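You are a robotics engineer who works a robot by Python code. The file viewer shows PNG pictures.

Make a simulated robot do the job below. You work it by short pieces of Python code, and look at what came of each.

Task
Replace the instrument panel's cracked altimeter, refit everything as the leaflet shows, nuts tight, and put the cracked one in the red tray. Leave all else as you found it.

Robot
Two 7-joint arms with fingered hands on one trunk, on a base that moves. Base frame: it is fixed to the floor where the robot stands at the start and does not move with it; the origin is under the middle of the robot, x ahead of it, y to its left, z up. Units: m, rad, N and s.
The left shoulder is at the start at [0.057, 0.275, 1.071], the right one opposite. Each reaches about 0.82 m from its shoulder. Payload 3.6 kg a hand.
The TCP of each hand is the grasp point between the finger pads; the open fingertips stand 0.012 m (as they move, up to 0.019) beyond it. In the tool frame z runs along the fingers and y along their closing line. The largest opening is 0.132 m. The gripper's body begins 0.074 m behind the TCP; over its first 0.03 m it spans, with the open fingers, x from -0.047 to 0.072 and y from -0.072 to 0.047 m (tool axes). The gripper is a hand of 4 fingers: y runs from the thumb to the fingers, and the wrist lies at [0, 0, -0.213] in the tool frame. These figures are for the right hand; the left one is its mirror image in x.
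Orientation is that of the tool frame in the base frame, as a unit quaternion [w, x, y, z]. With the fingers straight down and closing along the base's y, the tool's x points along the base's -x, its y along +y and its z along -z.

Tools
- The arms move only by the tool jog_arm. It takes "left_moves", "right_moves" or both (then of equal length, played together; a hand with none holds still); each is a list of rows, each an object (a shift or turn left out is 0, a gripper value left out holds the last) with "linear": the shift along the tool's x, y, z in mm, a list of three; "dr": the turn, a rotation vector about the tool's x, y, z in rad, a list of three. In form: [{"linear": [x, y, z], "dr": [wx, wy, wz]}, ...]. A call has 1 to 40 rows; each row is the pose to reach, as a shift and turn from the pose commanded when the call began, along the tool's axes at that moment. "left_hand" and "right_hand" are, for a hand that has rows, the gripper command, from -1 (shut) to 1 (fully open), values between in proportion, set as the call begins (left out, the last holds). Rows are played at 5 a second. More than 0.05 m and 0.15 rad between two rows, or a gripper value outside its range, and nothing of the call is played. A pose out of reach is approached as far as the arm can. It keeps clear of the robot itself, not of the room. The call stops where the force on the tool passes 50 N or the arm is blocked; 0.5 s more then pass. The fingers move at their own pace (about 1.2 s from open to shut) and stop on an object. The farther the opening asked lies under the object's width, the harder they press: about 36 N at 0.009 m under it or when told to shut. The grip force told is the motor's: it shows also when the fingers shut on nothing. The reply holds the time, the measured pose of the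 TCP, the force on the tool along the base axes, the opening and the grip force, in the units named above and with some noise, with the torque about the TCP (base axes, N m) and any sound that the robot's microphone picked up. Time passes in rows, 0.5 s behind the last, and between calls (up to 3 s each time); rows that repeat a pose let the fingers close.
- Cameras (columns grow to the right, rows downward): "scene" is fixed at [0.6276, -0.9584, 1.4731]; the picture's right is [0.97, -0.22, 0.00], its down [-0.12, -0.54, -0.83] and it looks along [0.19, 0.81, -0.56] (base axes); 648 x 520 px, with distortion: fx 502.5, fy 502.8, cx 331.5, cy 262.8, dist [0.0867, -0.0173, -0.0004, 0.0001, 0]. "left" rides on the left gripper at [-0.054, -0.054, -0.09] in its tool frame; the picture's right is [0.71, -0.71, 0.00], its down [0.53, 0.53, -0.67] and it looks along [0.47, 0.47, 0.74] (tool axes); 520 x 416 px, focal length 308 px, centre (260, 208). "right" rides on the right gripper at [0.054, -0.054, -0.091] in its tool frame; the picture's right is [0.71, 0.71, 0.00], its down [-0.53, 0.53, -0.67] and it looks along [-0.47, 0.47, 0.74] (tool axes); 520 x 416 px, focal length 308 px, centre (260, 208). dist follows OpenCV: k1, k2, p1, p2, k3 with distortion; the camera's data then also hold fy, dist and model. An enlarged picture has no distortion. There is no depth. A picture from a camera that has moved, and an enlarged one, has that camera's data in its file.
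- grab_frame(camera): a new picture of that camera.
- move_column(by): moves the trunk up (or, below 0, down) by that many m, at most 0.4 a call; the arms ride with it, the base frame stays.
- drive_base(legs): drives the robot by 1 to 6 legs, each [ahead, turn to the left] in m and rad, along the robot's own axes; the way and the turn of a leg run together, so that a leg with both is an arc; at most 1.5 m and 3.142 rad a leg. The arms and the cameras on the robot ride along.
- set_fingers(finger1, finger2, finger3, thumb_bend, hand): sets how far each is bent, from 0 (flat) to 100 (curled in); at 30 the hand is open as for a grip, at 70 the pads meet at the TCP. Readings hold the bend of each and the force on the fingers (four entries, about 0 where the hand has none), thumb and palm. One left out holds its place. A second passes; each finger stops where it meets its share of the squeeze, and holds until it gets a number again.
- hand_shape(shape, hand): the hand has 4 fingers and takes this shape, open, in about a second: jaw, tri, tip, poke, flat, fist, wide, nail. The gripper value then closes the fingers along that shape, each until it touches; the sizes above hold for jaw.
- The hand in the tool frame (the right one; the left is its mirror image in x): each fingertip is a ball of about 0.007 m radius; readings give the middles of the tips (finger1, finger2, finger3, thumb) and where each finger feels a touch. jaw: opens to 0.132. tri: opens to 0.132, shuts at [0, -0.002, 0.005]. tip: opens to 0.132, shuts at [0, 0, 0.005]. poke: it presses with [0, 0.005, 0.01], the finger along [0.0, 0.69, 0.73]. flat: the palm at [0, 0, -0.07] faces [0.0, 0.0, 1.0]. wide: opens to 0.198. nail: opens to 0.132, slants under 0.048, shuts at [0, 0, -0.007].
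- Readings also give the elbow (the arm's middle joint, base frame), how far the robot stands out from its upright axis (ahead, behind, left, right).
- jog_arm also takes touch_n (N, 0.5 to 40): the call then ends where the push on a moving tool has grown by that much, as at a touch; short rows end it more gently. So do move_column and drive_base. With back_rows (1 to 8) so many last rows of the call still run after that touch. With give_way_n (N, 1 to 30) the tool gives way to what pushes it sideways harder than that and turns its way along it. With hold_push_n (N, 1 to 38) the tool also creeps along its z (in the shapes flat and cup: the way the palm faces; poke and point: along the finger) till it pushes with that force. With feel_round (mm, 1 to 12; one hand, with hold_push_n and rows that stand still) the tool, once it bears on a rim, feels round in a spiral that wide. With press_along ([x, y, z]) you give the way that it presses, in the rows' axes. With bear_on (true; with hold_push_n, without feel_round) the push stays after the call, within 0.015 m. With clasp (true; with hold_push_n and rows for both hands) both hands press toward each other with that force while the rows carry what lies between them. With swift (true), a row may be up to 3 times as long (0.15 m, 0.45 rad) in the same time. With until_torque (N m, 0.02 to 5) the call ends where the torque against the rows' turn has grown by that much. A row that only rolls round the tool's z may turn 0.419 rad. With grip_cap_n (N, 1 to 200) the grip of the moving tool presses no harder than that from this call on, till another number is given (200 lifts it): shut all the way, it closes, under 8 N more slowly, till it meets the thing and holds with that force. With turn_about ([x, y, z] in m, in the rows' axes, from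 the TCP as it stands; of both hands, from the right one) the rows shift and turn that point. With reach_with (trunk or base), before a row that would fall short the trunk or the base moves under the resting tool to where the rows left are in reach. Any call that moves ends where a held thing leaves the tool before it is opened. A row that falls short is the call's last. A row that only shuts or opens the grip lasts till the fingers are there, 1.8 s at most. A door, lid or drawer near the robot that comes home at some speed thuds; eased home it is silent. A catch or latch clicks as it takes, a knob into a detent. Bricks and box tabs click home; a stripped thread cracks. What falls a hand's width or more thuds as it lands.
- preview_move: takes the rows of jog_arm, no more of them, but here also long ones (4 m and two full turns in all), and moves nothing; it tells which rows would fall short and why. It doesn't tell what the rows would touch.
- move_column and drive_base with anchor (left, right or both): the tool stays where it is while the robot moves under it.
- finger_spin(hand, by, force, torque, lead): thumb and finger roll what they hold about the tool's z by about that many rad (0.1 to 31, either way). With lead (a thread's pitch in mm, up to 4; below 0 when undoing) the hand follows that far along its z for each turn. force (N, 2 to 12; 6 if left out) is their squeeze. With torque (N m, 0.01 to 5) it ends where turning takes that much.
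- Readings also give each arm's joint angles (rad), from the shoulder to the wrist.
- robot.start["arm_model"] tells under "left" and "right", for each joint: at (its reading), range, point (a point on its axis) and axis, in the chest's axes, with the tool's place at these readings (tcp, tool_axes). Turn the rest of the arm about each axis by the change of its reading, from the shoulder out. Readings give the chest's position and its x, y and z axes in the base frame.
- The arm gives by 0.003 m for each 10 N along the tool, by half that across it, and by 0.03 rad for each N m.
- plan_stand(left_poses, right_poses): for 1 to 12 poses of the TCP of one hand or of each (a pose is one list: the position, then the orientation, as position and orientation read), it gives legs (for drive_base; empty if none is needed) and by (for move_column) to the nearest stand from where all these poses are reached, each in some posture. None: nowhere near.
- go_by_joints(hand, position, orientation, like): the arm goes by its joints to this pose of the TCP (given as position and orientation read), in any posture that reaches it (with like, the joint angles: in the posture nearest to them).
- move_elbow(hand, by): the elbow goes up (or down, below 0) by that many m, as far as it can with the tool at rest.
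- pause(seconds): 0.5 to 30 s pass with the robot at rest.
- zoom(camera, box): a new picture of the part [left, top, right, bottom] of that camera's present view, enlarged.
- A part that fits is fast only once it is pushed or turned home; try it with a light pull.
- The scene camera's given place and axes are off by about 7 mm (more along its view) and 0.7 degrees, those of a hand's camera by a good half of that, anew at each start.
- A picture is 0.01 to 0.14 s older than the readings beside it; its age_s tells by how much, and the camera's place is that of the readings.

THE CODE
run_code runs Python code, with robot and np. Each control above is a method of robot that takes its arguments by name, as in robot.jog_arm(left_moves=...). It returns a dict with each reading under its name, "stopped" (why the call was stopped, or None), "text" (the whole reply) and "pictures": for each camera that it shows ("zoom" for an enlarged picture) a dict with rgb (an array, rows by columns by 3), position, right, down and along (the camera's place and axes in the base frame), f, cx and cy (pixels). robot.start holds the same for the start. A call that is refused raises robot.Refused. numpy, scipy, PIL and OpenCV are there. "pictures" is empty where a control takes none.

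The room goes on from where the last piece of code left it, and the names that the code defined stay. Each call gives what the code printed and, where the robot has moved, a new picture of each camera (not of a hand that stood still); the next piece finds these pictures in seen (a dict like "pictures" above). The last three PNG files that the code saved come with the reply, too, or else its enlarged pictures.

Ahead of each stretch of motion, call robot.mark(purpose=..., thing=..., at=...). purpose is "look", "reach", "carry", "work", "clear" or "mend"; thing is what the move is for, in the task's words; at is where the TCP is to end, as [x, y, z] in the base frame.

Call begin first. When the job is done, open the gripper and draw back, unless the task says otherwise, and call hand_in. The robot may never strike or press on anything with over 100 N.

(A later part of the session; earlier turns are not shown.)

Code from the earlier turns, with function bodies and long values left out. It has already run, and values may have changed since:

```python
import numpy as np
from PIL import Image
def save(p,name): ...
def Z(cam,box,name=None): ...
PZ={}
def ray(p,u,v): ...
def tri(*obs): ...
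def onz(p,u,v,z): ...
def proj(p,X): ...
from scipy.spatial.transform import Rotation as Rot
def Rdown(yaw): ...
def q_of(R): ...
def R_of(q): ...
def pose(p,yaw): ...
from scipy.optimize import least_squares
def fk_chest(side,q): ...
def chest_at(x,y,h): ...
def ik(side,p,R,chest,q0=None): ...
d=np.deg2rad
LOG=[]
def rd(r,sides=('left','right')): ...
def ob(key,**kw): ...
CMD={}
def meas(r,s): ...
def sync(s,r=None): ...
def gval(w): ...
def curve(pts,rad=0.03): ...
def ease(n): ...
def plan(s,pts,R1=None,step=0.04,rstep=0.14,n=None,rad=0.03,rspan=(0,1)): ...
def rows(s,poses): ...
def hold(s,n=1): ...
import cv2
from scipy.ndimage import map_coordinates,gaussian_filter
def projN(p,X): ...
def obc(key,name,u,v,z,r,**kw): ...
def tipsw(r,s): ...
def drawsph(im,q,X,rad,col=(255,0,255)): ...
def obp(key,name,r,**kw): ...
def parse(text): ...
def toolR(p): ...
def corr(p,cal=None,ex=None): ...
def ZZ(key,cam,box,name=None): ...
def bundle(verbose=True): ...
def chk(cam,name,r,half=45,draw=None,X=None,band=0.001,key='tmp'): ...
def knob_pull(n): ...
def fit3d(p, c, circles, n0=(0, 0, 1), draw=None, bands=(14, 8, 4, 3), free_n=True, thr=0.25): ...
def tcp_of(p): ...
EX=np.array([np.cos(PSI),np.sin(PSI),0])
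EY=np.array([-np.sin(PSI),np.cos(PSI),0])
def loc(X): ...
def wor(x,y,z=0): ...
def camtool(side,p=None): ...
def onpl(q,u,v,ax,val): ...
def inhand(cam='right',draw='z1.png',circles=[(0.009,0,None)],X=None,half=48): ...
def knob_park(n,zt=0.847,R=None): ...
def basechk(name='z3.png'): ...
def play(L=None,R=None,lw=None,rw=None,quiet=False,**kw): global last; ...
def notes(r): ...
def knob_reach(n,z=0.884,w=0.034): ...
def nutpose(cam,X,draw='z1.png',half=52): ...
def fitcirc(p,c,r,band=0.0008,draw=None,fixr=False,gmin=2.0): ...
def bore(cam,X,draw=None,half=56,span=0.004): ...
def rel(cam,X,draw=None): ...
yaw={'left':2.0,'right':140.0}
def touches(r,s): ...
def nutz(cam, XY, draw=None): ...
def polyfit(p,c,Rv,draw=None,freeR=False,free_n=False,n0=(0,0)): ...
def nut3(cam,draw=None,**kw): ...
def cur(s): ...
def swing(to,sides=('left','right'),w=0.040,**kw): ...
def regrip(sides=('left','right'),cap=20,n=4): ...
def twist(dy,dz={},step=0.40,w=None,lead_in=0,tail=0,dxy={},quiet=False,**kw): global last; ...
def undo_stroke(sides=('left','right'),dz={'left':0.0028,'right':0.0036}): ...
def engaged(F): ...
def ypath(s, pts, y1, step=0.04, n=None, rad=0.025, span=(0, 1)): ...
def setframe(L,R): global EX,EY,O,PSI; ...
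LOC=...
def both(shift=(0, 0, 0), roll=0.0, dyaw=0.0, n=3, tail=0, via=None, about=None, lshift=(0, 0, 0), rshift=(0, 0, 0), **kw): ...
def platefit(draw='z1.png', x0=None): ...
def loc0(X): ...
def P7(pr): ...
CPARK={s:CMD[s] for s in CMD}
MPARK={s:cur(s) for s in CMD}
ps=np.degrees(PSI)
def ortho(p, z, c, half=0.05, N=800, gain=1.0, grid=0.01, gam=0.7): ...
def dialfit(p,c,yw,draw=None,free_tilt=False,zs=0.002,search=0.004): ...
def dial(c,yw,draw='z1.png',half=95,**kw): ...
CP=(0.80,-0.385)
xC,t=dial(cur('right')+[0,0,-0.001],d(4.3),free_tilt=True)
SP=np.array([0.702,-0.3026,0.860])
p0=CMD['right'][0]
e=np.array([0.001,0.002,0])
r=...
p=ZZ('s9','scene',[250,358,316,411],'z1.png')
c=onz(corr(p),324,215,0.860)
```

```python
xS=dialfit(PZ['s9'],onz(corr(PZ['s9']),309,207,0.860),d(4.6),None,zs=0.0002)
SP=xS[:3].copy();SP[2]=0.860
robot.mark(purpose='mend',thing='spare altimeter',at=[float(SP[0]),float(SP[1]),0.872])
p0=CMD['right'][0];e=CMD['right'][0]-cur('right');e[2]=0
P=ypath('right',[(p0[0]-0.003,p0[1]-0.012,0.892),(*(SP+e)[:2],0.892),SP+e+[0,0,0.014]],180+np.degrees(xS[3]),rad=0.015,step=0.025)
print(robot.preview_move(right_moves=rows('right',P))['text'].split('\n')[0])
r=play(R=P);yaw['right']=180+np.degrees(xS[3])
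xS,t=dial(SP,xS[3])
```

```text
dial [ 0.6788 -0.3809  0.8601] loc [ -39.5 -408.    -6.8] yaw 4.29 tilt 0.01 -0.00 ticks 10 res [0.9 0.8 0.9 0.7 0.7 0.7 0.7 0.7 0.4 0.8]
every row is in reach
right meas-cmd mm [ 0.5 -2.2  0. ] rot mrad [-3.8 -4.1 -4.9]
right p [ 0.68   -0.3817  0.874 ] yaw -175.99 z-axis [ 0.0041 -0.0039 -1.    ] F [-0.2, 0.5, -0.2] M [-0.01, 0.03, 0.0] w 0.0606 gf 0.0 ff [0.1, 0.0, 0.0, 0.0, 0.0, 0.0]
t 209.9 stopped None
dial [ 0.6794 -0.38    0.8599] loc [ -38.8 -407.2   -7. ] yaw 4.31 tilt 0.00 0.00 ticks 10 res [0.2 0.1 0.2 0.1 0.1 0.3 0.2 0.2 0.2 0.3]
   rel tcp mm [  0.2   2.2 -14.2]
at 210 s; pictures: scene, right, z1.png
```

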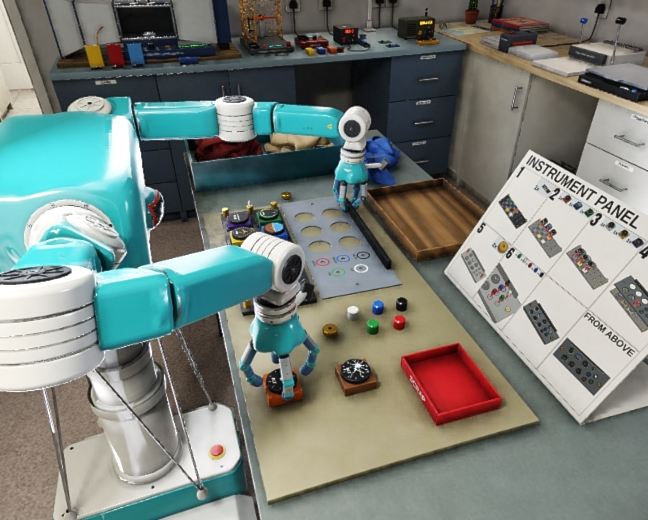

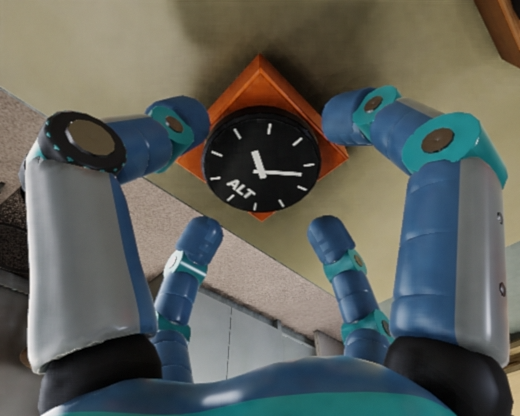

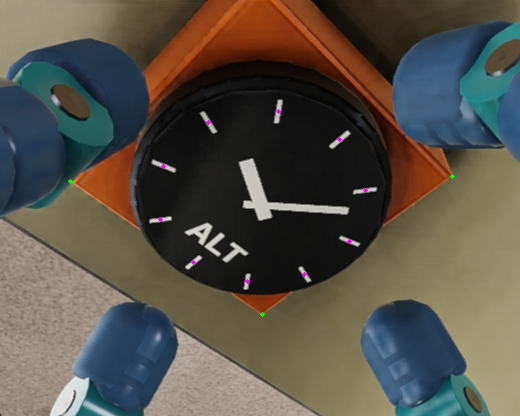

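```python
q=corr(PZ['s8'])
for nm,uv in dict(sq1=(201,202),sq2=(424,168),sq3=(243,323),wallF=(193,313),wallB=(508,266),wallL1=(214,175),wallL2=(392,149),wallR1=(277,355)).items():print(nm,(loc(onz(q,*uv,0.844))*1000).round(1))
for nm,uv in dict(blue=(176,317),black=(465,272)).items():print(nm,(loc(onz(q,*uv,0.8752))*1000).round(1))
robot.mark(purpose='reach',thing='spare altimeter',at=[float(xS[0]),float(xS[1]),0.861])
p0,R0=CMD['right'];dv=xS[:3]-t+[0,0,0.0012]
r=play(R=[(p0+[dv[0]*a,dv[1]*a,dv[2]*b],R0) for a,b in((0.6,0.25),(1,0.6),(1,0.9),(1,1))],rw=0.056,quiet=True)
xS,t=dial(SP,xS[3],draw=None)
dv=xS[:3]-t+[0,0,0.0012];dv[np.abs(dv)<0.0007]=0
r=play(R=[(CMD['right'][0]+dv,R0)]*5,rw=0,grip_cap_n=20);touches(r,'right')
xS,t=dial(SP,xS[3],free_tilt=True)
```

```text
sq1 [ 14.6  -1.9 -22.9]
sq2 [ 54.8  -2.  -22.9]
sq3 [ 14.7 -42.  -22.9]
wallF [  7.  -36.5 -22.9]
wallB [ 62.4 -37.2 -22.9]
wallL1 [ 18.4   6.2 -22.9]
wallL2 [ 50.6   5.9 -22.9]
wallR1 [ 18.5 -53.3 -22.9]
blue [ -2.  -83.7   8.3]
black [ 46.3 -83.8   8.3]
dial [ 0.68   -0.3805  0.8603] loc [ -38.2 -407.8   -6.6] yaw 4.33 tilt 0.00 0.00 ticks 10 res [0.1 0.1 0.2 0.  0.1 0.3 0.2 0.2 0.2 0.3]
   rel tcp mm [ 0.6 -0.5 -1.5]
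right meas-cmd mm [ 0.4 -2.6  0.8] rot mrad [-3.8 -6.1 -2.9]
right p [ 0.6801 -0.3798  0.8618] yaw -175.87 z-axis [ 0.0061 -0.0038 -1.    ] F [0.6, 0.4, 0.4] M [-0.04, 0.0, -0.03] w 0.045 gf 19.9 ff [16.6, 18.0, 17.9, 0.0, 15.5, 0.0]
t 213.3 stopped None
right touch [[0.0242, 0.0007, 0.0051], [-0.0009, 0.0272, 0.0053], [-0.0265, 0.0012, 0.0057], [-0.0004, -0.0229, 0.0042]] tips [[0.0265, -0.0007, 0.0051], [-0.0005, 0.0298, 0.0052], [-0.0307, 0.0002, 0.005], [0.0006, -0.0267, 0.004]]
dial [ 0.6788 -0.3811  0.8605] loc [ -39.4 -408.3   -6.4] yaw 4.33 tilt 0.51 -0.01 ticks 10 res [0.3 0.2 0.1 0.  0.1 0.2 0.2 0.1 0.1 0.1]
   rel tcp mm [-0.7 -0.9 -1.3]
at 213 s; pictures: scene, right, z1.png
```

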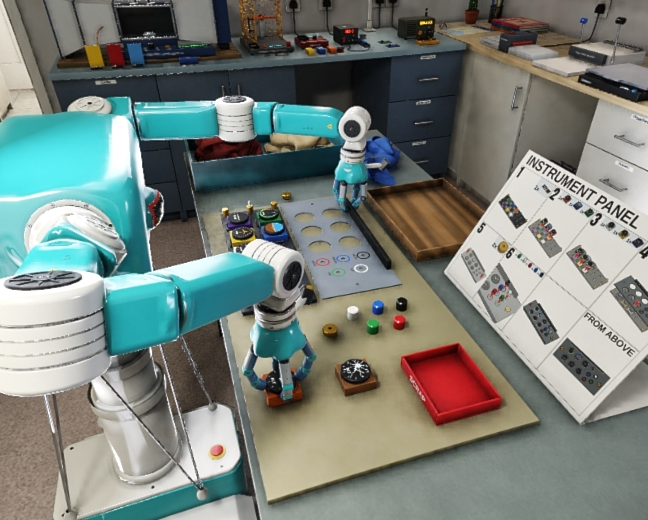

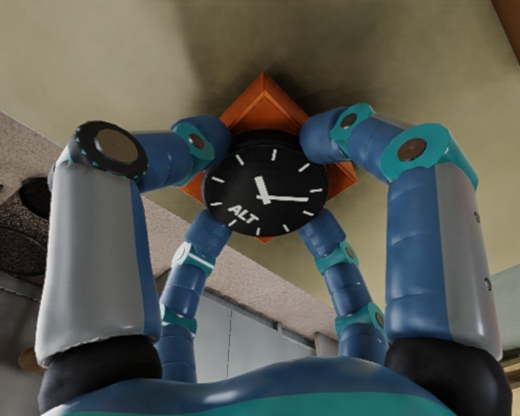

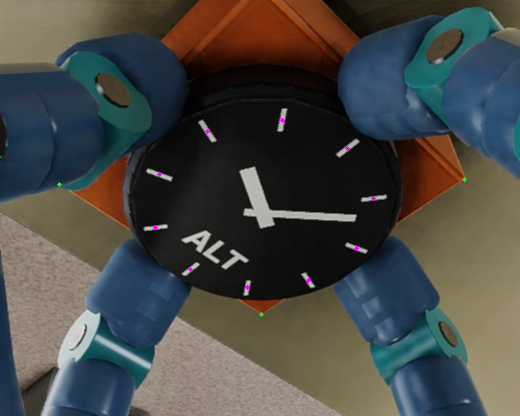

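```python
PKT=wor(0.0348,-0.0219,0.0051);print(PKT)
robot.mark(purpose='carry',thing='spare altimeter',at=[float(PKT[0]),float(PKT[1]),0.873])
off=CMD['right'][0]-xS[:3];p0=CMD['right'][0];tg=PKT+off+[0,0,0.012]
y1=yaw['right']+2.7-np.degrees(xS[3])
r=play(R=ypath('right',[(p0[0],p0[1],0.935),(tg[0],tg[1],0.935),tg],y1,rad=0.03));yaw['right']=y1
xS,t=dial(PKT+[0,0,0.012],d(2.7),free_tilt=True)
p=ZZ('rb2','right',[170,20,370,180],'z2.png')
p=ZZ('rb3','right',[215,180,405,332],'z3.png')
```

```text
[0.7351 0.0083 0.872 ]
right meas-cmd mm [-1.4 -2.1 -1.6] rot mrad [ 0.  -2.  -2.5]
right p [0.7346 0.0101 0.8829] yaw -177.48 z-axis [ 0.002  0.    -1.   ] F [0.0, 0.2, -0.4] M [0.05, 0.02, -0.01] w 0.0447 gf 19.9 ff [15.3, 19.4, 19.5, 0.0, 15.7, 0.1]
t 216.8 stopped None
dial [0.7338 0.009  0.8815] loc [ 33.6 -21.2  14.6] yaw 2.66 tilt 0.54 0.81 ticks 10 res [0.4 0.1 0.1 0.1 0.1 0.2 0.1 0.1 0.2 0.2]
   rel tcp mm [-0.5 -0.8 -1.7]
at 217 s; pictures: scene, right, z1.png, z2.png, z3.png
```

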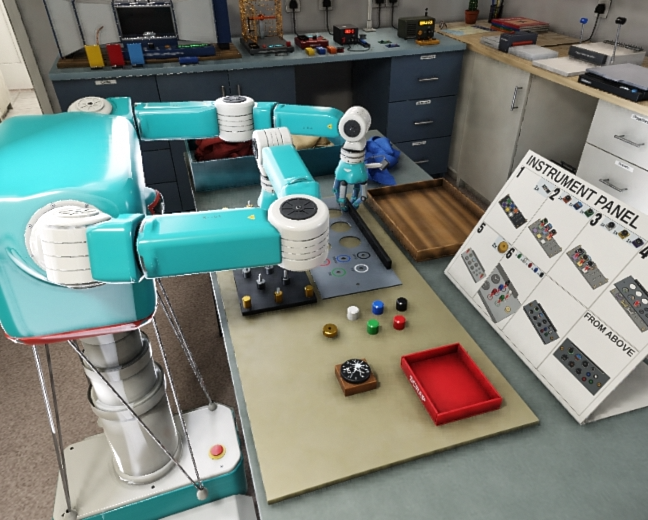

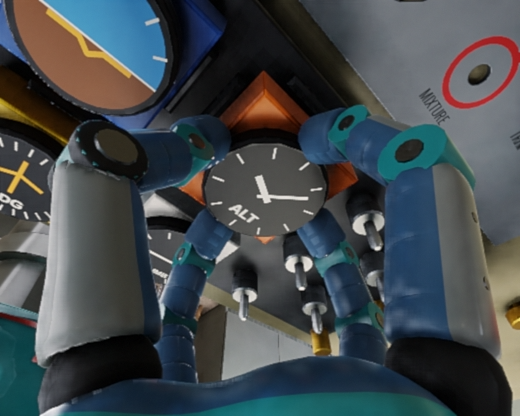

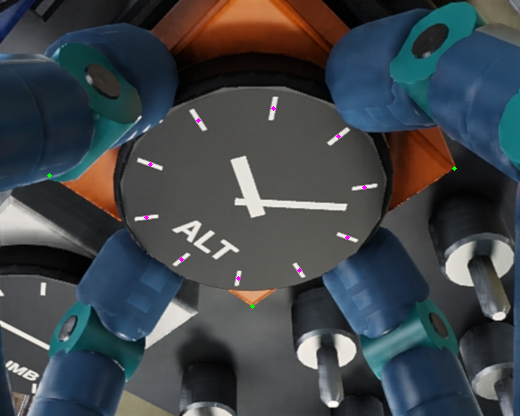

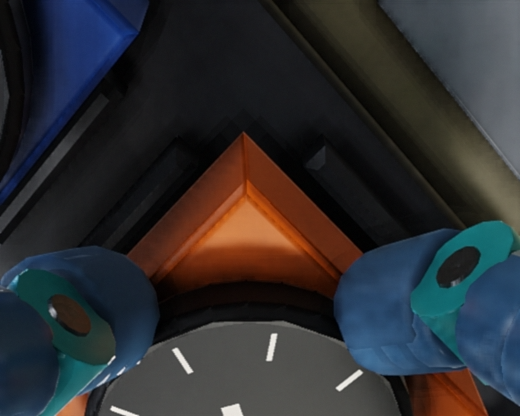

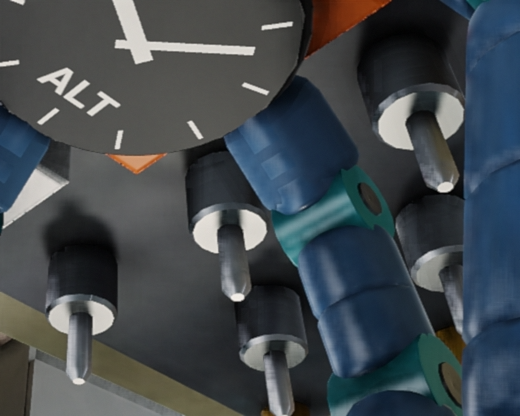

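```python
for n,o in dict(black=[('rb3',445,187),('rb1',413,160),('s8',465,272)],blue=[('rb3',237,297),('rb1',222,283),('s8',176,317)],red=[('rb3',79,381),('rb1',71,380),('s7',219,423)]).items():
    X,e=tri(*[(corr(PZ[k]),u,v) for k,u,v in o]);print(n,(loc(X)*1000).round(1),np.array(e))
p0,R0=CMD['right'];c=0.0013*EX-0.0009*EY
r=play(R=[(p0+c*a+[0,0,-z],R0) for a,z in((0.7,0.0015),(1,0.004),(1,0.007),(1,0.010),(1,0.0125),(1,0.0145))],touch_n=4)
touches(r,'right');xS,t=dial(PKT,d(2.7),free_tilt=True)
```

```text
black [ 45.7 -86.1   9.8] [0.6 0.5 0.1]
blue [ -2.2 -86.2   9.9] [0.6 0.6 0.2]
red [-50.9 -87.1   9.4] [0.4 0.5 0.1]
right meas-cmd mm [-0.2 -1.7  4.2] rot mrad [-2.  -0.  -2.5]
right p [0.7371 0.0097 0.8742] yaw -177.48 z-axis [ 0.    -0.002 -1.   ] F [-0.6, 0.5, 0.8] M [-0.03, -0.06, -0.05] w 0.0452 gf 19.9 ff [15.1, 19.3, 19.9, 0.1, 15.6, 0.0]
t 218.7 stopped stopped in row 6 (right hand): the force on the tool changed by as much as was asked; the commanded pose now lies on the row's line, as far along as the tool got
right touch [[0.0252, 0.0012, 0.0111], [-0.002, 0.0275, 0.006], [-0.0271, 0.0, 0.0079], [-0.0006, -0.0234, 0.0045]] tips [[0.0256, -0.0003, 0.0054], [0.0005, 0.0291, 0.0046], [-0.0304, 0.0003, 0.0053], [0.0006, -0.0267, 0.004]]
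dial [0.7354 0.0088 0.8722] loc [ 35.2 -21.4   5.3] yaw 2.65 tilt 0.58 0.75 ticks 10 res [0.3 0.1 0.1 0.1 0.2 0.2 0.  0.  0.2 0.4]
   rel tcp mm [-0.6 -0.8 -1.7]
at 219 s; pictures: scene, right, z1.png
```

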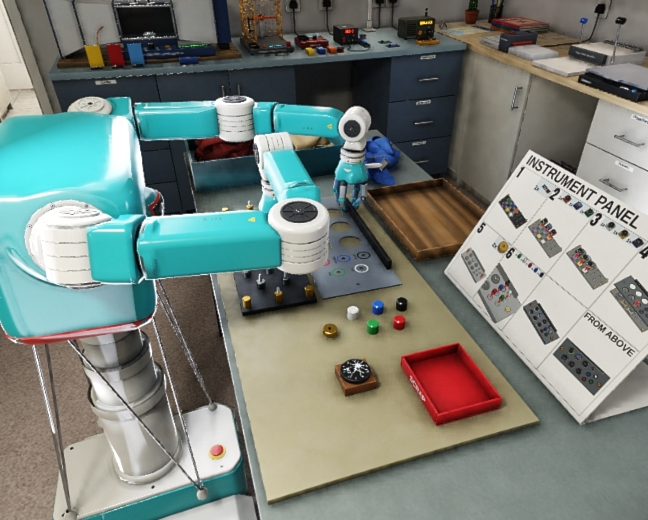

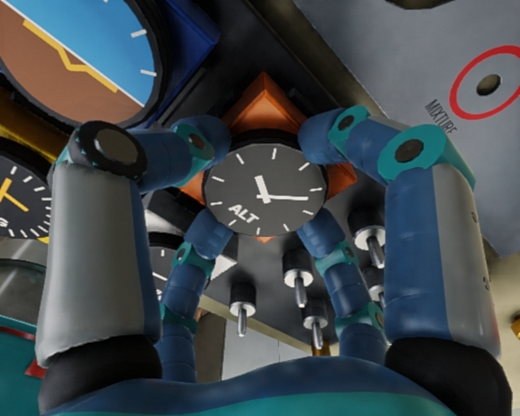

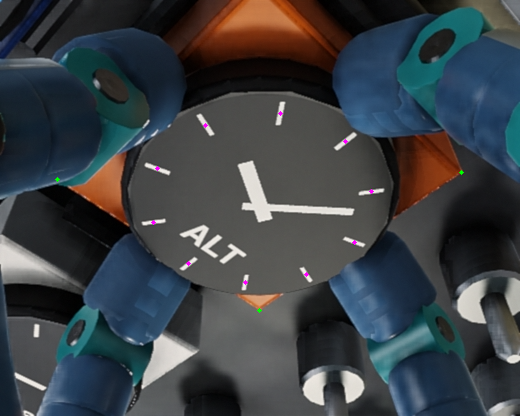

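```python
robot.mark(purpose='clear',thing='new altimeter',at=[0.737,0.009,0.92])
p0,R0=CMD['right']
r=play(R=hold('right',2)+plan('right',[p0+[0,0,0.046]],n=4),rw=0.055)
xS,t=dial(PKT,d(2.7),free_tilt=True)
ZZ('rb4','right',[215,140,395,284],'z2.png');ZZ('rb5','right',[30,0,330,240],'z3.png');
```

```text
right meas-cmd mm [-0.7 -2.6 -0.4] rot mrad [ 0.   0.  -2.5]
right p [0.7366 0.0088 0.9198] yaw -177.48 z-axis [ 0.  0. -1.] F [-0.2, -1.0, -0.1] M [0.02, -0.04, -0.04] w 0.0562 gf 0.1 ff [0.0, 0.0, 0.0, 0.0, 0.1, 0.0]
t 221.1 stopped None
dial [0.7345 0.0085 0.872 ] loc [ 34.2 -21.7   5.1] yaw 2.71 tilt 0.02 0.32 ticks 10 res [0.2 0.2 0.1 0.2 0.2 0.2 0.2 0.  0.1 0.4]
   rel tcp mm [ -1.4  -0.2 -47.4]
at 221 s; pictures: scene, right, z1.png, z2.png, z3.png
```

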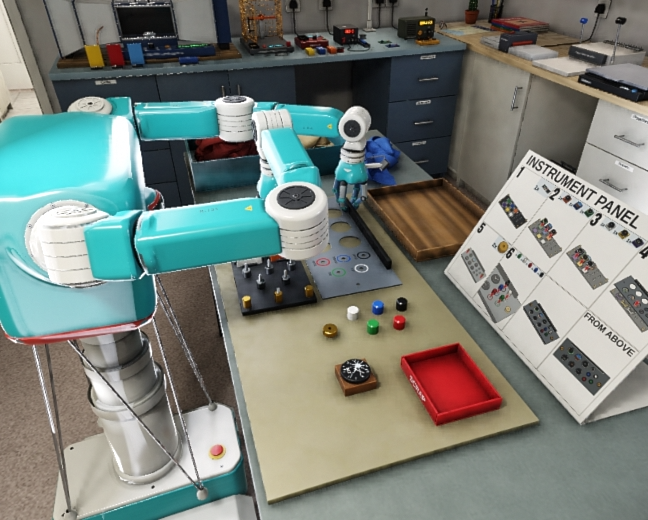

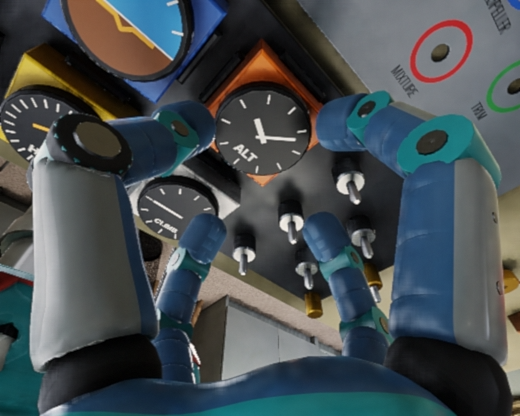

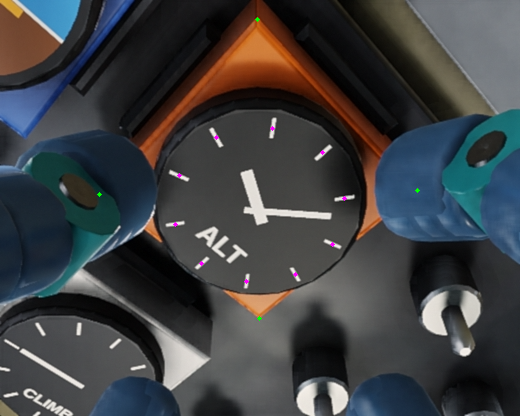

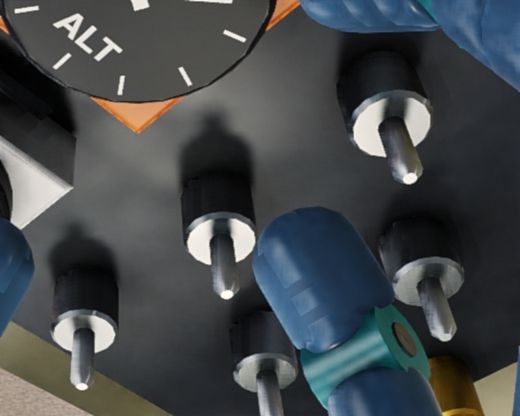

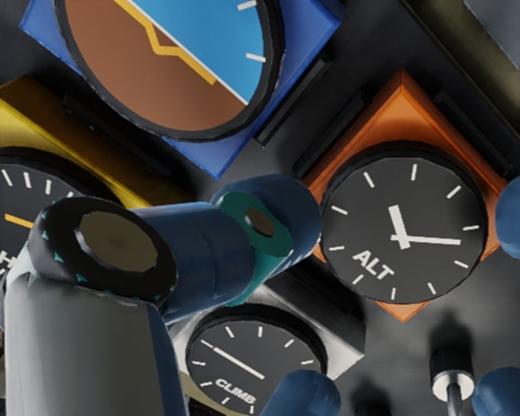

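```python
p=ZZ('s11','scene',[225,245,330,325],'z2.png')
zt=0.8767
print('left stud',(loc(onz(corr(PZ['sE']),287,72,zt))*1000).round(1),(loc(onz(corr(PZ['s7']),241,38,zt))*1000).round(1))
print('corner',(loc(onz(corr(PZ['s3']),150,512,0.8325))*1000).round(1),(loc(onz(corr(p),110,451,0.8325))*1000).round(1))
print('right stud',(loc(onz(corr(p),324,274,zt))*1000).round(1))
print('shafts in sE',[(loc(onz(corr(PZ['sE']),*uv,zt))*1000).round(1) for uv in[(263,475),(411,452)]],'s7',[(loc(onz(corr(PZ['s7']),*uv,zt))*1000).round(1) for uv in[(219,423),(360,400)]])
print('rb4',[(loc(onz(corr(PZ['rb4']),*uv,zt))*1000).round(1) for uv in[(410,178),(227,295),(82,386)]])
print('pr0 tips',[(loc(onz(corr(PZ['pr0']),*uv,zt))*1000).round(1) for uv in[(161,156),(148,317),(456,246)]])
robot.mark(purpose='reach',thing='face plate',at=[float(a) for a in MPARK['right']])
tg,Rg=CPARK['right'];p0=CMD['right'][0]
P=plan('right',[(tg[0]-0.01,tg[1],0.925),tg+[0,0,0.022],tg],Rg,rad=0.03,rspan=(0,0.8))
r=play(R=P,rw=0.038);yaw['right']=135+ps
print((cur('right')-MPARK['right'])*1000)
x=platefit()
```

```text
left stud [ -2.2 193.1   9.8] [ -2.9 193.2   9.8]
corner [ -77.8 -202.3  -34.4] [ -76.6 -202.   -34.4]
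right stud [  -2.5 -188.     9.8]
shafts in sE [array([-50.6, -86.4,   9.8]), array([ -2.4, -86.5,   9.8])] s7 [array([-51. , -87.5,   9.8]), array([ -2.6, -87. ,   9.8])]
rb4 [array([ 44.8, -87.1,   9.8]), array([ -3.5, -87.5,   9.8]), array([-51.4, -87.5,   9.8])]
pr0 tips [array([  23.6, -135.5,    9.8]), array([ -27.8, -135.3,    9.8]), array([  -3.1, -190.1,    9.8])]
right meas-cmd mm [-0.9 -2.2 -1.5] rot mrad [ 2.1 -0.5  0.1]
right p [ 0.9519 -0.067   0.8495] yaw 137.69 z-axis [-0.0494 -0.0002 -0.9988] F [-0.4, 0.2, -0.3] M [0.0, -0.01, -0.01] w 0.0379 gf 0.1 ff [0.1, 0.0, 0.0, 0.0, 0.0, 0.0]
t 223.6 stopped None
[ 0.1607 -0.8554 -1.6106]
plate ref loc [ 250.6 -110.2  -33.6] yaw 0.25 roll 0.05 pitch 0.54 inl 207 green hole [ 141.1 -116.8  -33.6] rel tcp [  2.4  -2.9 -16.5]
at 224 s; pictures: scene, right, z2.png, z1.png
```

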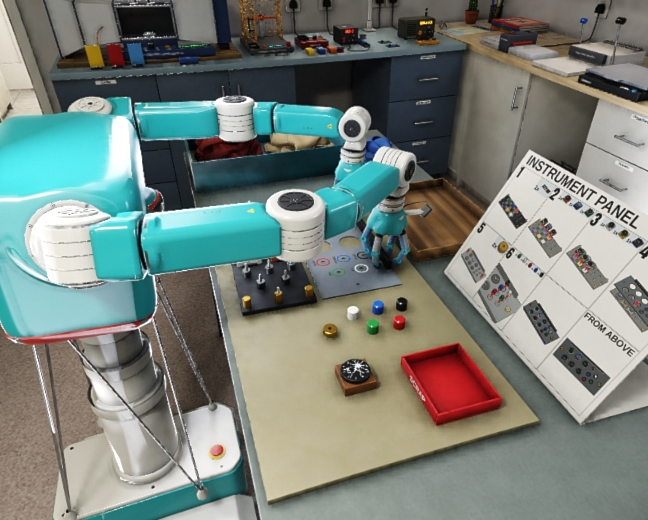

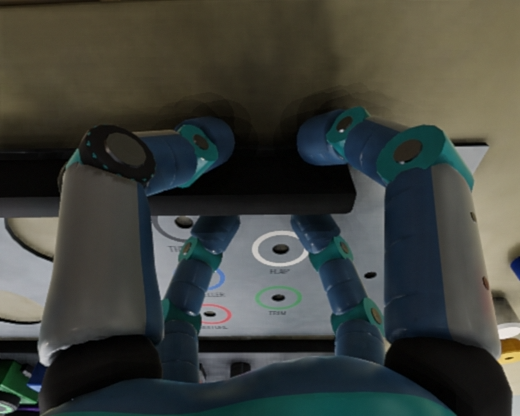

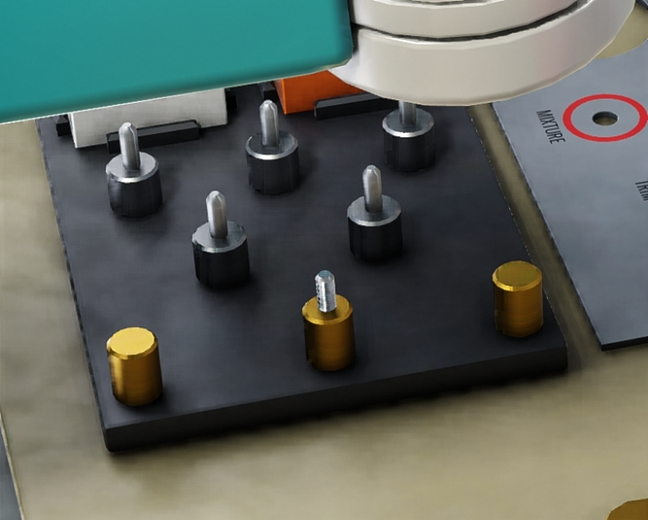

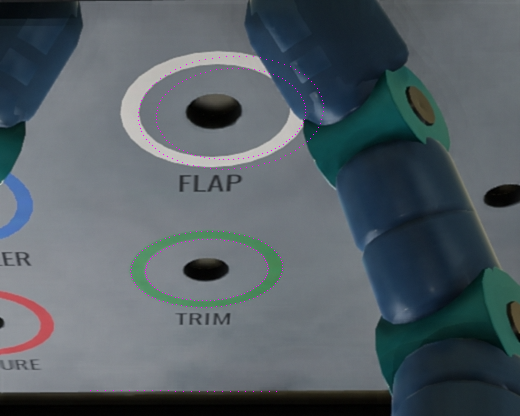

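```python
def platefit(draw='z1.png',quiet=False):
    p=ZZ('tmpP','right',[215,215,375,343]);q=corr(p);img=gaussian_filter(p['rgb'].astype(float),(0.8,0.8,0));H,W=img.shape[:2]
    t,Rt=tcp_of(p);th=np.radians(np.arange(0,360,4));M=[];Tg=[]
    for n in('white','green'):
        for r_ in(0.0155,0.0125):
            M.append(np.c_[LOC[n][0]+r_*np.cos(th),LOC[n][1]+r_*np.sin(th),0*th]);Tg.append(np.c_[-np.sin(th),np.cos(th),0*th])
    ys=np.linspace(-0.158,-0.112,25);M.append(np.c_[np.full(25,-0.0875),ys,0*ys]);Tg.append(np.tile([0,1,0],(25,1)))
    M=np.vstack(M);Tg=np.vstack(Tg);ref=np.array([0.0805,-0.125,0])
    def W_(x,P): return x[:3]+(P-ref)@(Rot.from_euler('z',x[3])*Rot.from_euler('y',x[4])*Rot.from_euler('x',x[5])).as_matrix().T
    def pts(x):
        U=projN(q,W_(x,M));T_=projN(q,W_(x,M+Tg*1e-4))-U;N=np.stack([T_[:,1],-T_[:,0]],1);return U,N/np.linalg.norm(N,axis=1)[:,None]
    def run(x,bands):
        xi=x.copy()
        for b in bands:
            U,N=pts(x);tt=np.linspace(-b,b,4*b+1);uv=U[:,None]+tt[None,:,None]*N[:,None]
            ok=((uv[...,0]>1)&(uv[...,0]<W-2)&(uv[...,1]>1)&(uv[...,1]<H-2)).all(1)
            V=np.stack([map_coordinates(img[...,k],[uv[...,1],uv[...,0]],order=1,mode='nearest') for k in range(3)],-1)
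            G=np.linalg.norm(np.gradient(V,axis=1),axis=2)*2;j=G[:,1:-1].argmax(1)+1;ok&=G.max(1)>6
            E=uv[np.arange(len(U)),j]
            s=least_squares(lambda y:np.r_[((pts(y)[0]-E)*N).sum(1)[ok],(y[5])*300,(y[2]-xi[2])*1000],x,loss='cauchy',f_scale=0.7,x_scale=[.001,.001,.001,.01,.01,.01]);x=s.x
        return x,int((np.abs(s.fun[:-2])<0.7).sum())
    best=None;yw=np.arctan2(-Rt[0,1],Rt[1,1])-d(135);g=t+Rt@np.array([0,0,0.006])+[0,0,-0.0115];hr=np.arcsin(-Rt[:,2]@EX)
    for roll in hr+np.radians([-5,-4,-3,-2,-1]):
        for dx in(-0.001,0.001):
          for dy in(-0.001,0.001,0.003):
            try:o=run(np.r_[g+dx*EX+dy*EY,yw,roll,0],(4,3,2))
            except Exception:continue
            if best is None or o[1]>best[1]:best=o
    x,inl=best
    if draw:
        im=p['rgb'].copy()
        for u,v in pts(x)[0]: cv2.circle(im,(int(round(u)),int(round(v))),0,(255,0,255),-1)
        Image.fromarray(im).save(draw)
    hs=W_(x,np.array([[*LOC['white'],0],[*LOC['green'],0]]))
    print('plate ref loc',(loc(x[:3])*1000).round(1),'yaw %.2f roll %.2f pitch %.2f'%tuple(np.degrees(x[3:])),'inl',inl,'holes',(loc(hs[0])*1000).round(1),(loc(hs[1])*1000).round(1),'rel tcp',((x[:3]-t)*1000).round(1))
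    return x,hs,t
x,hs,t=platefit();print(loc(cur('left'))*1000)
dv=x[:3]+np.array([0.0003,-0.0005,0.0175])-t;print(dv)
r=play(R=[(CMD['right'][0]+dv,CMD['right'][1])]*6,rw=0,grip_cap_n=200);touches(r,'right');rd(r,['left'])
x,hs,t=platefit()
```

```text
plate ref loc [ 252.1 -104.4  -32.9] yaw 3.21 roll 0.14 pitch 0.11 inl 336 holes [ 195.1 -116.1  -32.8] [ 143.1 -116.6  -32.6] rel tcp [  3.6   2.9 -15.8]
[249.8865 144.3767 -14.9211]
[0.0039 0.0024 0.0017]
right meas-cmd mm [ 1.6 -3.8 -1.1] rot mrad [ 0.6 -4.3  0.2]
right p [ 0.9584 -0.0661  0.8516] yaw 137.68 z-axis [-0.0457 -0.0016 -0.999 ] F [0.1, 0.1, -0.6] M [-0.02, -0.08, 0.07] w 0.0184 gf 32.5 ff [22.4, 21.8, 24.1, 0.0, 23.7, 0.1]
t 225.3 stopped None
right touch [[0.0112, 0.0032, 0.0084], [0.0033, 0.0136, 0.0055], [-0.0123, -0.0034, 0.0057], [-0.0023, -0.0092, 0.0038]] tips [[0.0132, -0.0006, 0.0045], [-0.0003, 0.0145, 0.003], [-0.0149, 0.0001, 0.004], [0.0002, -0.0111, 0.0043]]
left p [0.9424 0.1838 0.8516] yaw 47.04 z-axis [-0.0528  0.001  -0.9986] F [-0.5, 0.2, -0.1] M [0.02, -0.03, -0.1] w 0.0173 gf 35.9 ff [44.4, 39.2, 36.0, 0.0, 30.9, 0.0]
t 225.3 stopped None
plate ref loc [ 253.9 -105.2  -32.6] yaw 3.42 roll 0.18 pitch 0.08 inl 312 holes [ 197.  -117.1  -32.5] [ 145.  -117.8  -32.3] rel tcp [ -0.1   1.5 -17.4]
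at 225 s; pictures: scene, right, z1.png
```

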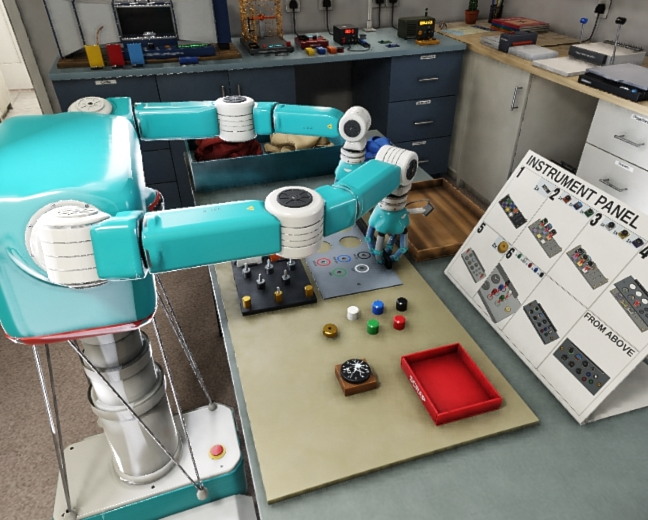

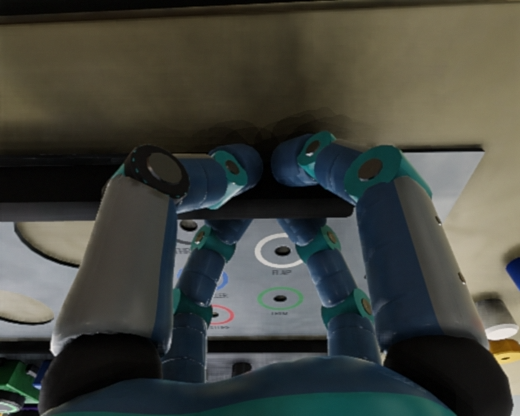

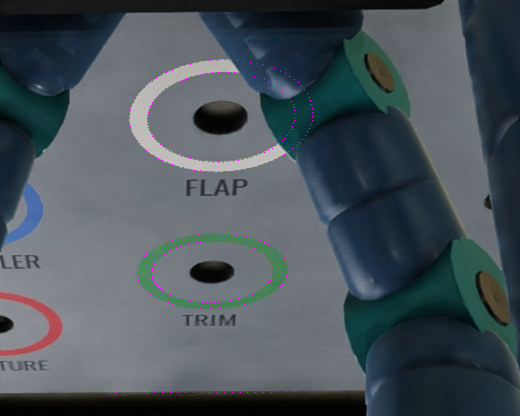

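```python
tl=wor(0.0812,0.1253,0.0186+0.020);tr=wor(0.0806,-0.1260,0.0174+0.020)
dl=tl-cur('left');dr_=tr-cur('right');m=(dl+dr_)/2;print(dl,dr_)
dyw=-d(0.7);pl,pr=CMD['left'][0],CMD['right'][0];mid=(pl+pr)/2;Q=Rot.from_euler('z',dyw).as_matrix()
ls=dl-m-(Q@(pl-mid)-(pl-mid));rs=dr_-m-(Q@(pr-mid)-(pr-mid));print(ls,rs)
robot.mark(purpose='carry',thing='face plate',at=[float(a) for a in tr-[0,0,0.02]])
kw=dict(roll=0.015,dyaw=dyw,n=16,via=[np.array([0,0,0.070]),np.array([m[0],m[1],0.070])],lshift=ls,rshift=rs)
P=both(m,dry=True,**kw)
print(robot.preview_move(left_moves=rows('left',P['left']),right_moves=rows('right',P['right']))['text'].split('\n')[0])
print([(loc(p)*1000).round(0) for p,_ in P['right']])
```

```text
[-0.1678 -0.0269  0.0536] [-0.1723 -0.0272  0.0526]
[0.0007 0.0001 0.0005] [-0.0007 -0.0001 -0.0005]
every row is in reach
[array([ 253., -103.,   -9.]), array([ 253., -103.,    4.]), array([ 253., -103.,   21.]), array([ 252., -103.,   39.]), array([ 244., -104.,   53.]), array([ 227., -106.,   56.]), array([ 209., -108.,   56.]), array([ 192., -110.,   56.]), array([ 174., -111.,   56.]), array([ 156., -113.,   56.]), array([ 139., -115.,   55.]), array([ 121., -117.,   55.]), array([ 104., -119.,   55.]), array([  86., -121.,   54.]), array([  80., -122.,   44.]), array([  80., -122.,   38.])]
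at 225 s; pictures: scene
```

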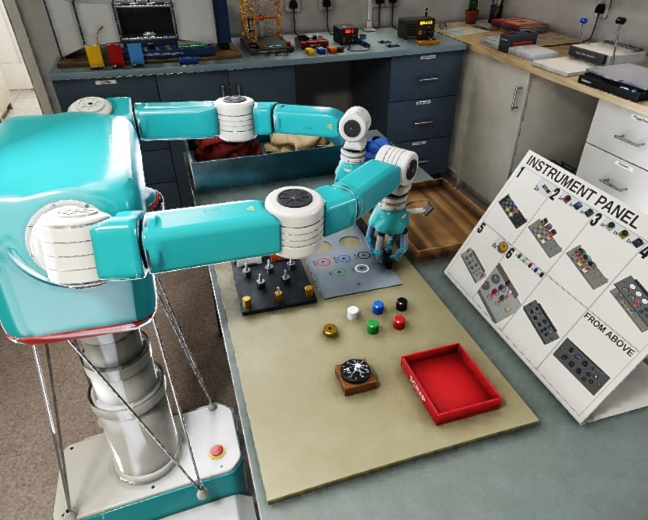

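```python
r=both(m,**kw);touches(r,'left');touches(r,'right')
x,hs,t=platefit();print('left tcp',loc(cur('left'))*1000,'right',loc(t)*1000)
ZZ('pl3','left',[190,205,350,333],'z2.png');ZZ('s12','scene',[205,185,345,325],'z3.png');
```

```text
left meas-cmd mm [ 0.1  2.8 -0.2] rot mrad [  4.5  -0.6 -13.8]
right meas-cmd mm [-1.4 -1.  -0.5] rot mrad [-2.4 -0.7 -0.1]
left p [0.7739 0.1608 0.9051] yaw 46.10 z-axis [-0.0643  0.003  -0.9979] F [0.5, 0.4, -0.8] M [-0.02, -0.12, -0.18] w 0.0176 gf 36.0 ff [48.7, 40.7, 38.7, 0.0, 30.7, 0.1]
right p [ 0.7831 -0.0906  0.9049] yaw 136.99 z-axis [-0.0642 -0.0048 -0.9979] F [0.1, 0.3, -2.6] M [-0.09, -0.09, 0.17] w 0.0187 gf 36.3 ff [38.0, 35.3, 40.1, 0.1, 37.6, 0.0]
t 229.0 stopped None
left touch [[-0.0107, 0.0032, 0.0099], [-0.0029, 0.0116, 0.0071], [0.0117, -0.0025, 0.0071], [0.0018, -0.0101, 0.0049]] tips [[-0.0129, -0.0005, 0.0044], [0.0, 0.014, 0.0052], [0.0141, 0.0001, 0.0037], [-0.0005, -0.0123, 0.0032]]
right touch [[0.0109, 0.0041, 0.0095], [0.0028, 0.0133, 0.007], [-0.0133, -0.003, 0.0072], [-0.0021, -0.0086, 0.0034]] tips [[0.0132, -0.0006, 0.0045], [-0.0003, 0.0145, 0.003], [-0.0149, 0.0001, 0.004], [-0.0004, -0.0106, 0.0035]]
plate ref loc [  77.8 -121.4   21.5] yaw 2.25 roll 0.04 pitch -0.04 inl 306 holes [  20.6 -132.1   21.5] [ -31.4 -131.7   21.5] rel tcp [ -0.5   1.4 -17.4]
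left tcp [ 80.6902 128.8069  39.2016] right [  78.2063 -122.7895   38.8671]
at 229 s; pictures: scene, right, left, z1.png, z2.png, z3.png
```

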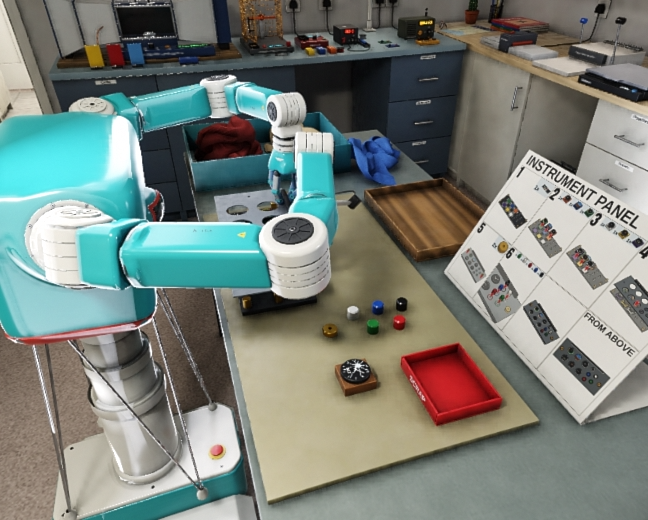

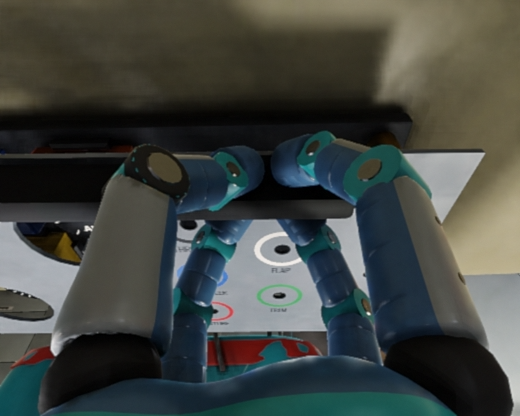

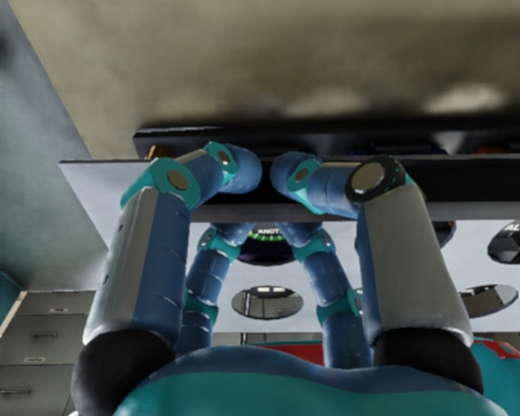

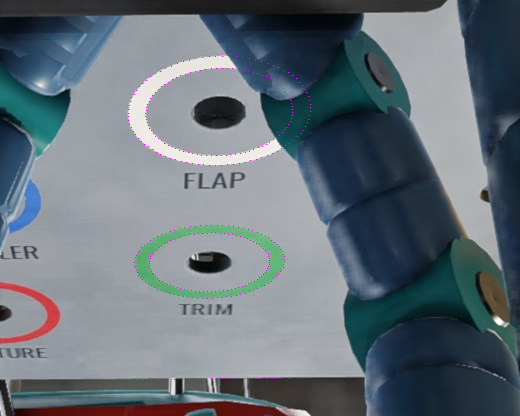

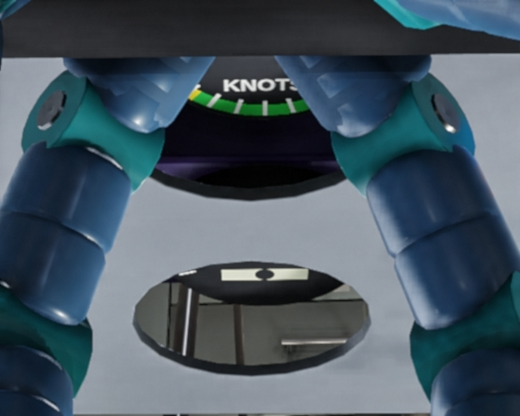

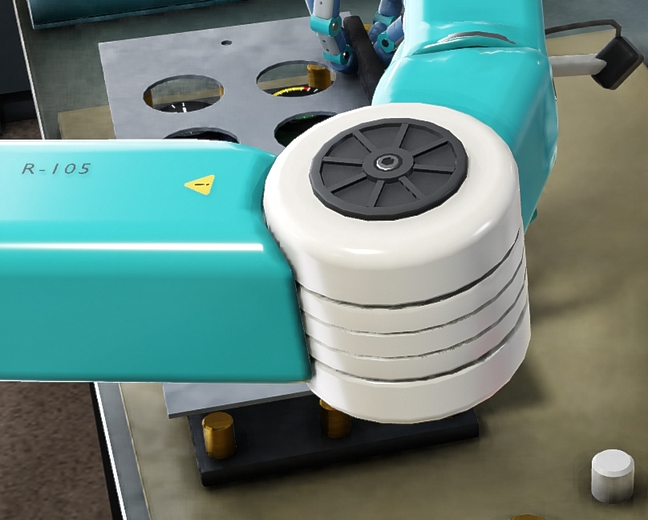

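```python
def leftend(h,draw='z3.png'):
    p=ZZ('sL','scene',[208,190,278,246]);q=corr(p)
    c,rr,inl=None,None,None;best=None
    for dx in(-.002,0,.002):
        for dy in(-.003,0,.003):
            try:o=fitcirc(p,wor(-0.0024+dx,0.1925+dy,h),0.0038,band=0.0012,gmin=5)
            except Exception:continue
            if best is None or o[2]>best[2]:best=o
    c,rr,inl=fitcirc(p,best[0],best[1],band=0.0006,draw=draw,gmin=5);print('left hole',(loc(c)*1000).round(1),'r %.1f'%(rr*1000),inl);return p,c
print('seated: c3',(loc(onz(corr(PZ['sE']),67,96,0.8669))*1000).round(1),'now',(loc(onz(corr(PZ['s12']),99,42,0.8669+0.0217))*1000).round(1))
p,c=leftend(0.0217)
print('stud axis by scene',(loc(onz(corr(PZ['s7']),241,38,zt))*1000).round(1),(loc(onz(corr(PZ['s7']),244,67,0.8649))*1000).round(1))
```

```text
seated: c3 [-86.9 216.3   0. ] now [-86.2 221.   21.7]
left hole [ -2.2 195.3  21.7] r 3.8 96
stud axis by scene [ -2.9 193.2   9.8] [ -3.2 190.   -2. ]
at 229 s; pictures: z3.png
```

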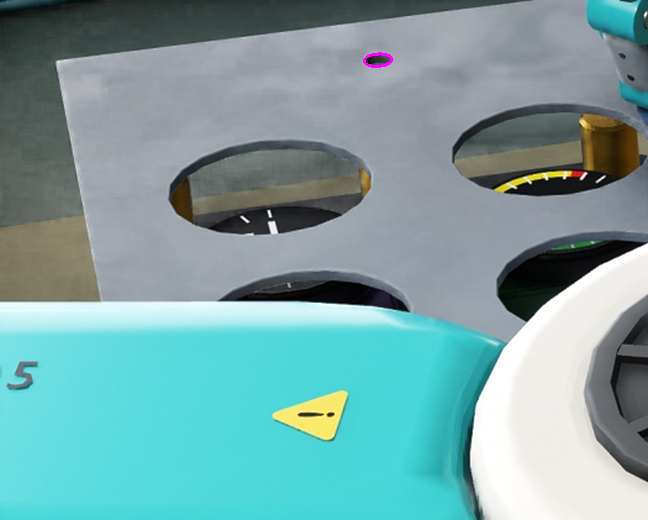

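```python
r=both(-0.0036*EY+[0,0,-0.006],n=3,rshift=0.0027*EX,lshift=0.0*EX)
x,hs,t=platefit();print('left tcp',loc(cur('left'))*1000,'right',loc(t)*1000)
hl=loc(cur('left'))[2]-0.0176;p,c=leftend(hl)
print('c3',(loc(onz(corr(PZ['sE']),67,96,0.8669))*1000).round(1))
ZZ('pl4','left',[190,205,350,333],'z2.png');
```

```text
left meas-cmd mm [-0.1  1.6 -0.2] rot mrad [  2.8  -1.4 -11.1]
right meas-cmd mm [-0.9 -1.9 -0.9] rot mrad [-1.5  1.1  4.3]
left p [0.7738 0.156  0.8991] yaw 46.25 z-axis [-0.0635  0.0011 -0.998 ] F [1.1, 3.1, -1.0] M [-0.01, -0.1, -0.02] w 0.0176 gf 36.4 ff [44.8, 40.9, 35.3, 0.0, 32.8, 0.0]
right p [ 0.7864 -0.0949  0.8985] yaw 137.25 z-axis [-0.066  -0.0042 -0.9978] F [-1.8, -2.1, -1.6] M [-0.08, -0.07, 0.37] w 0.0186 gf 35.7 ff [41.1, 33.3, 45.5, 0.1, 36.5, 0.1]
t 230.1 stopped None
plate ref loc [  80.7 -126.2   14.6] yaw 2.77 roll -0.02 pitch 0.05 inl 307 holes [  23.6 -137.4   14.6] [ -28.4 -137.6   14.6] rel tcp [ -0.2   1.4 -17.1]
left tcp [ 80.8053 124.0204  32.1656] right [  80.7858 -127.609    31.7341]
left hole [ -2.2 190.2  14.6] r 3.7 100
c3 [-86.9 216.3   0. ]
at 230 s; pictures: scene, right, left, z1.png, z3.png, z2.png
```

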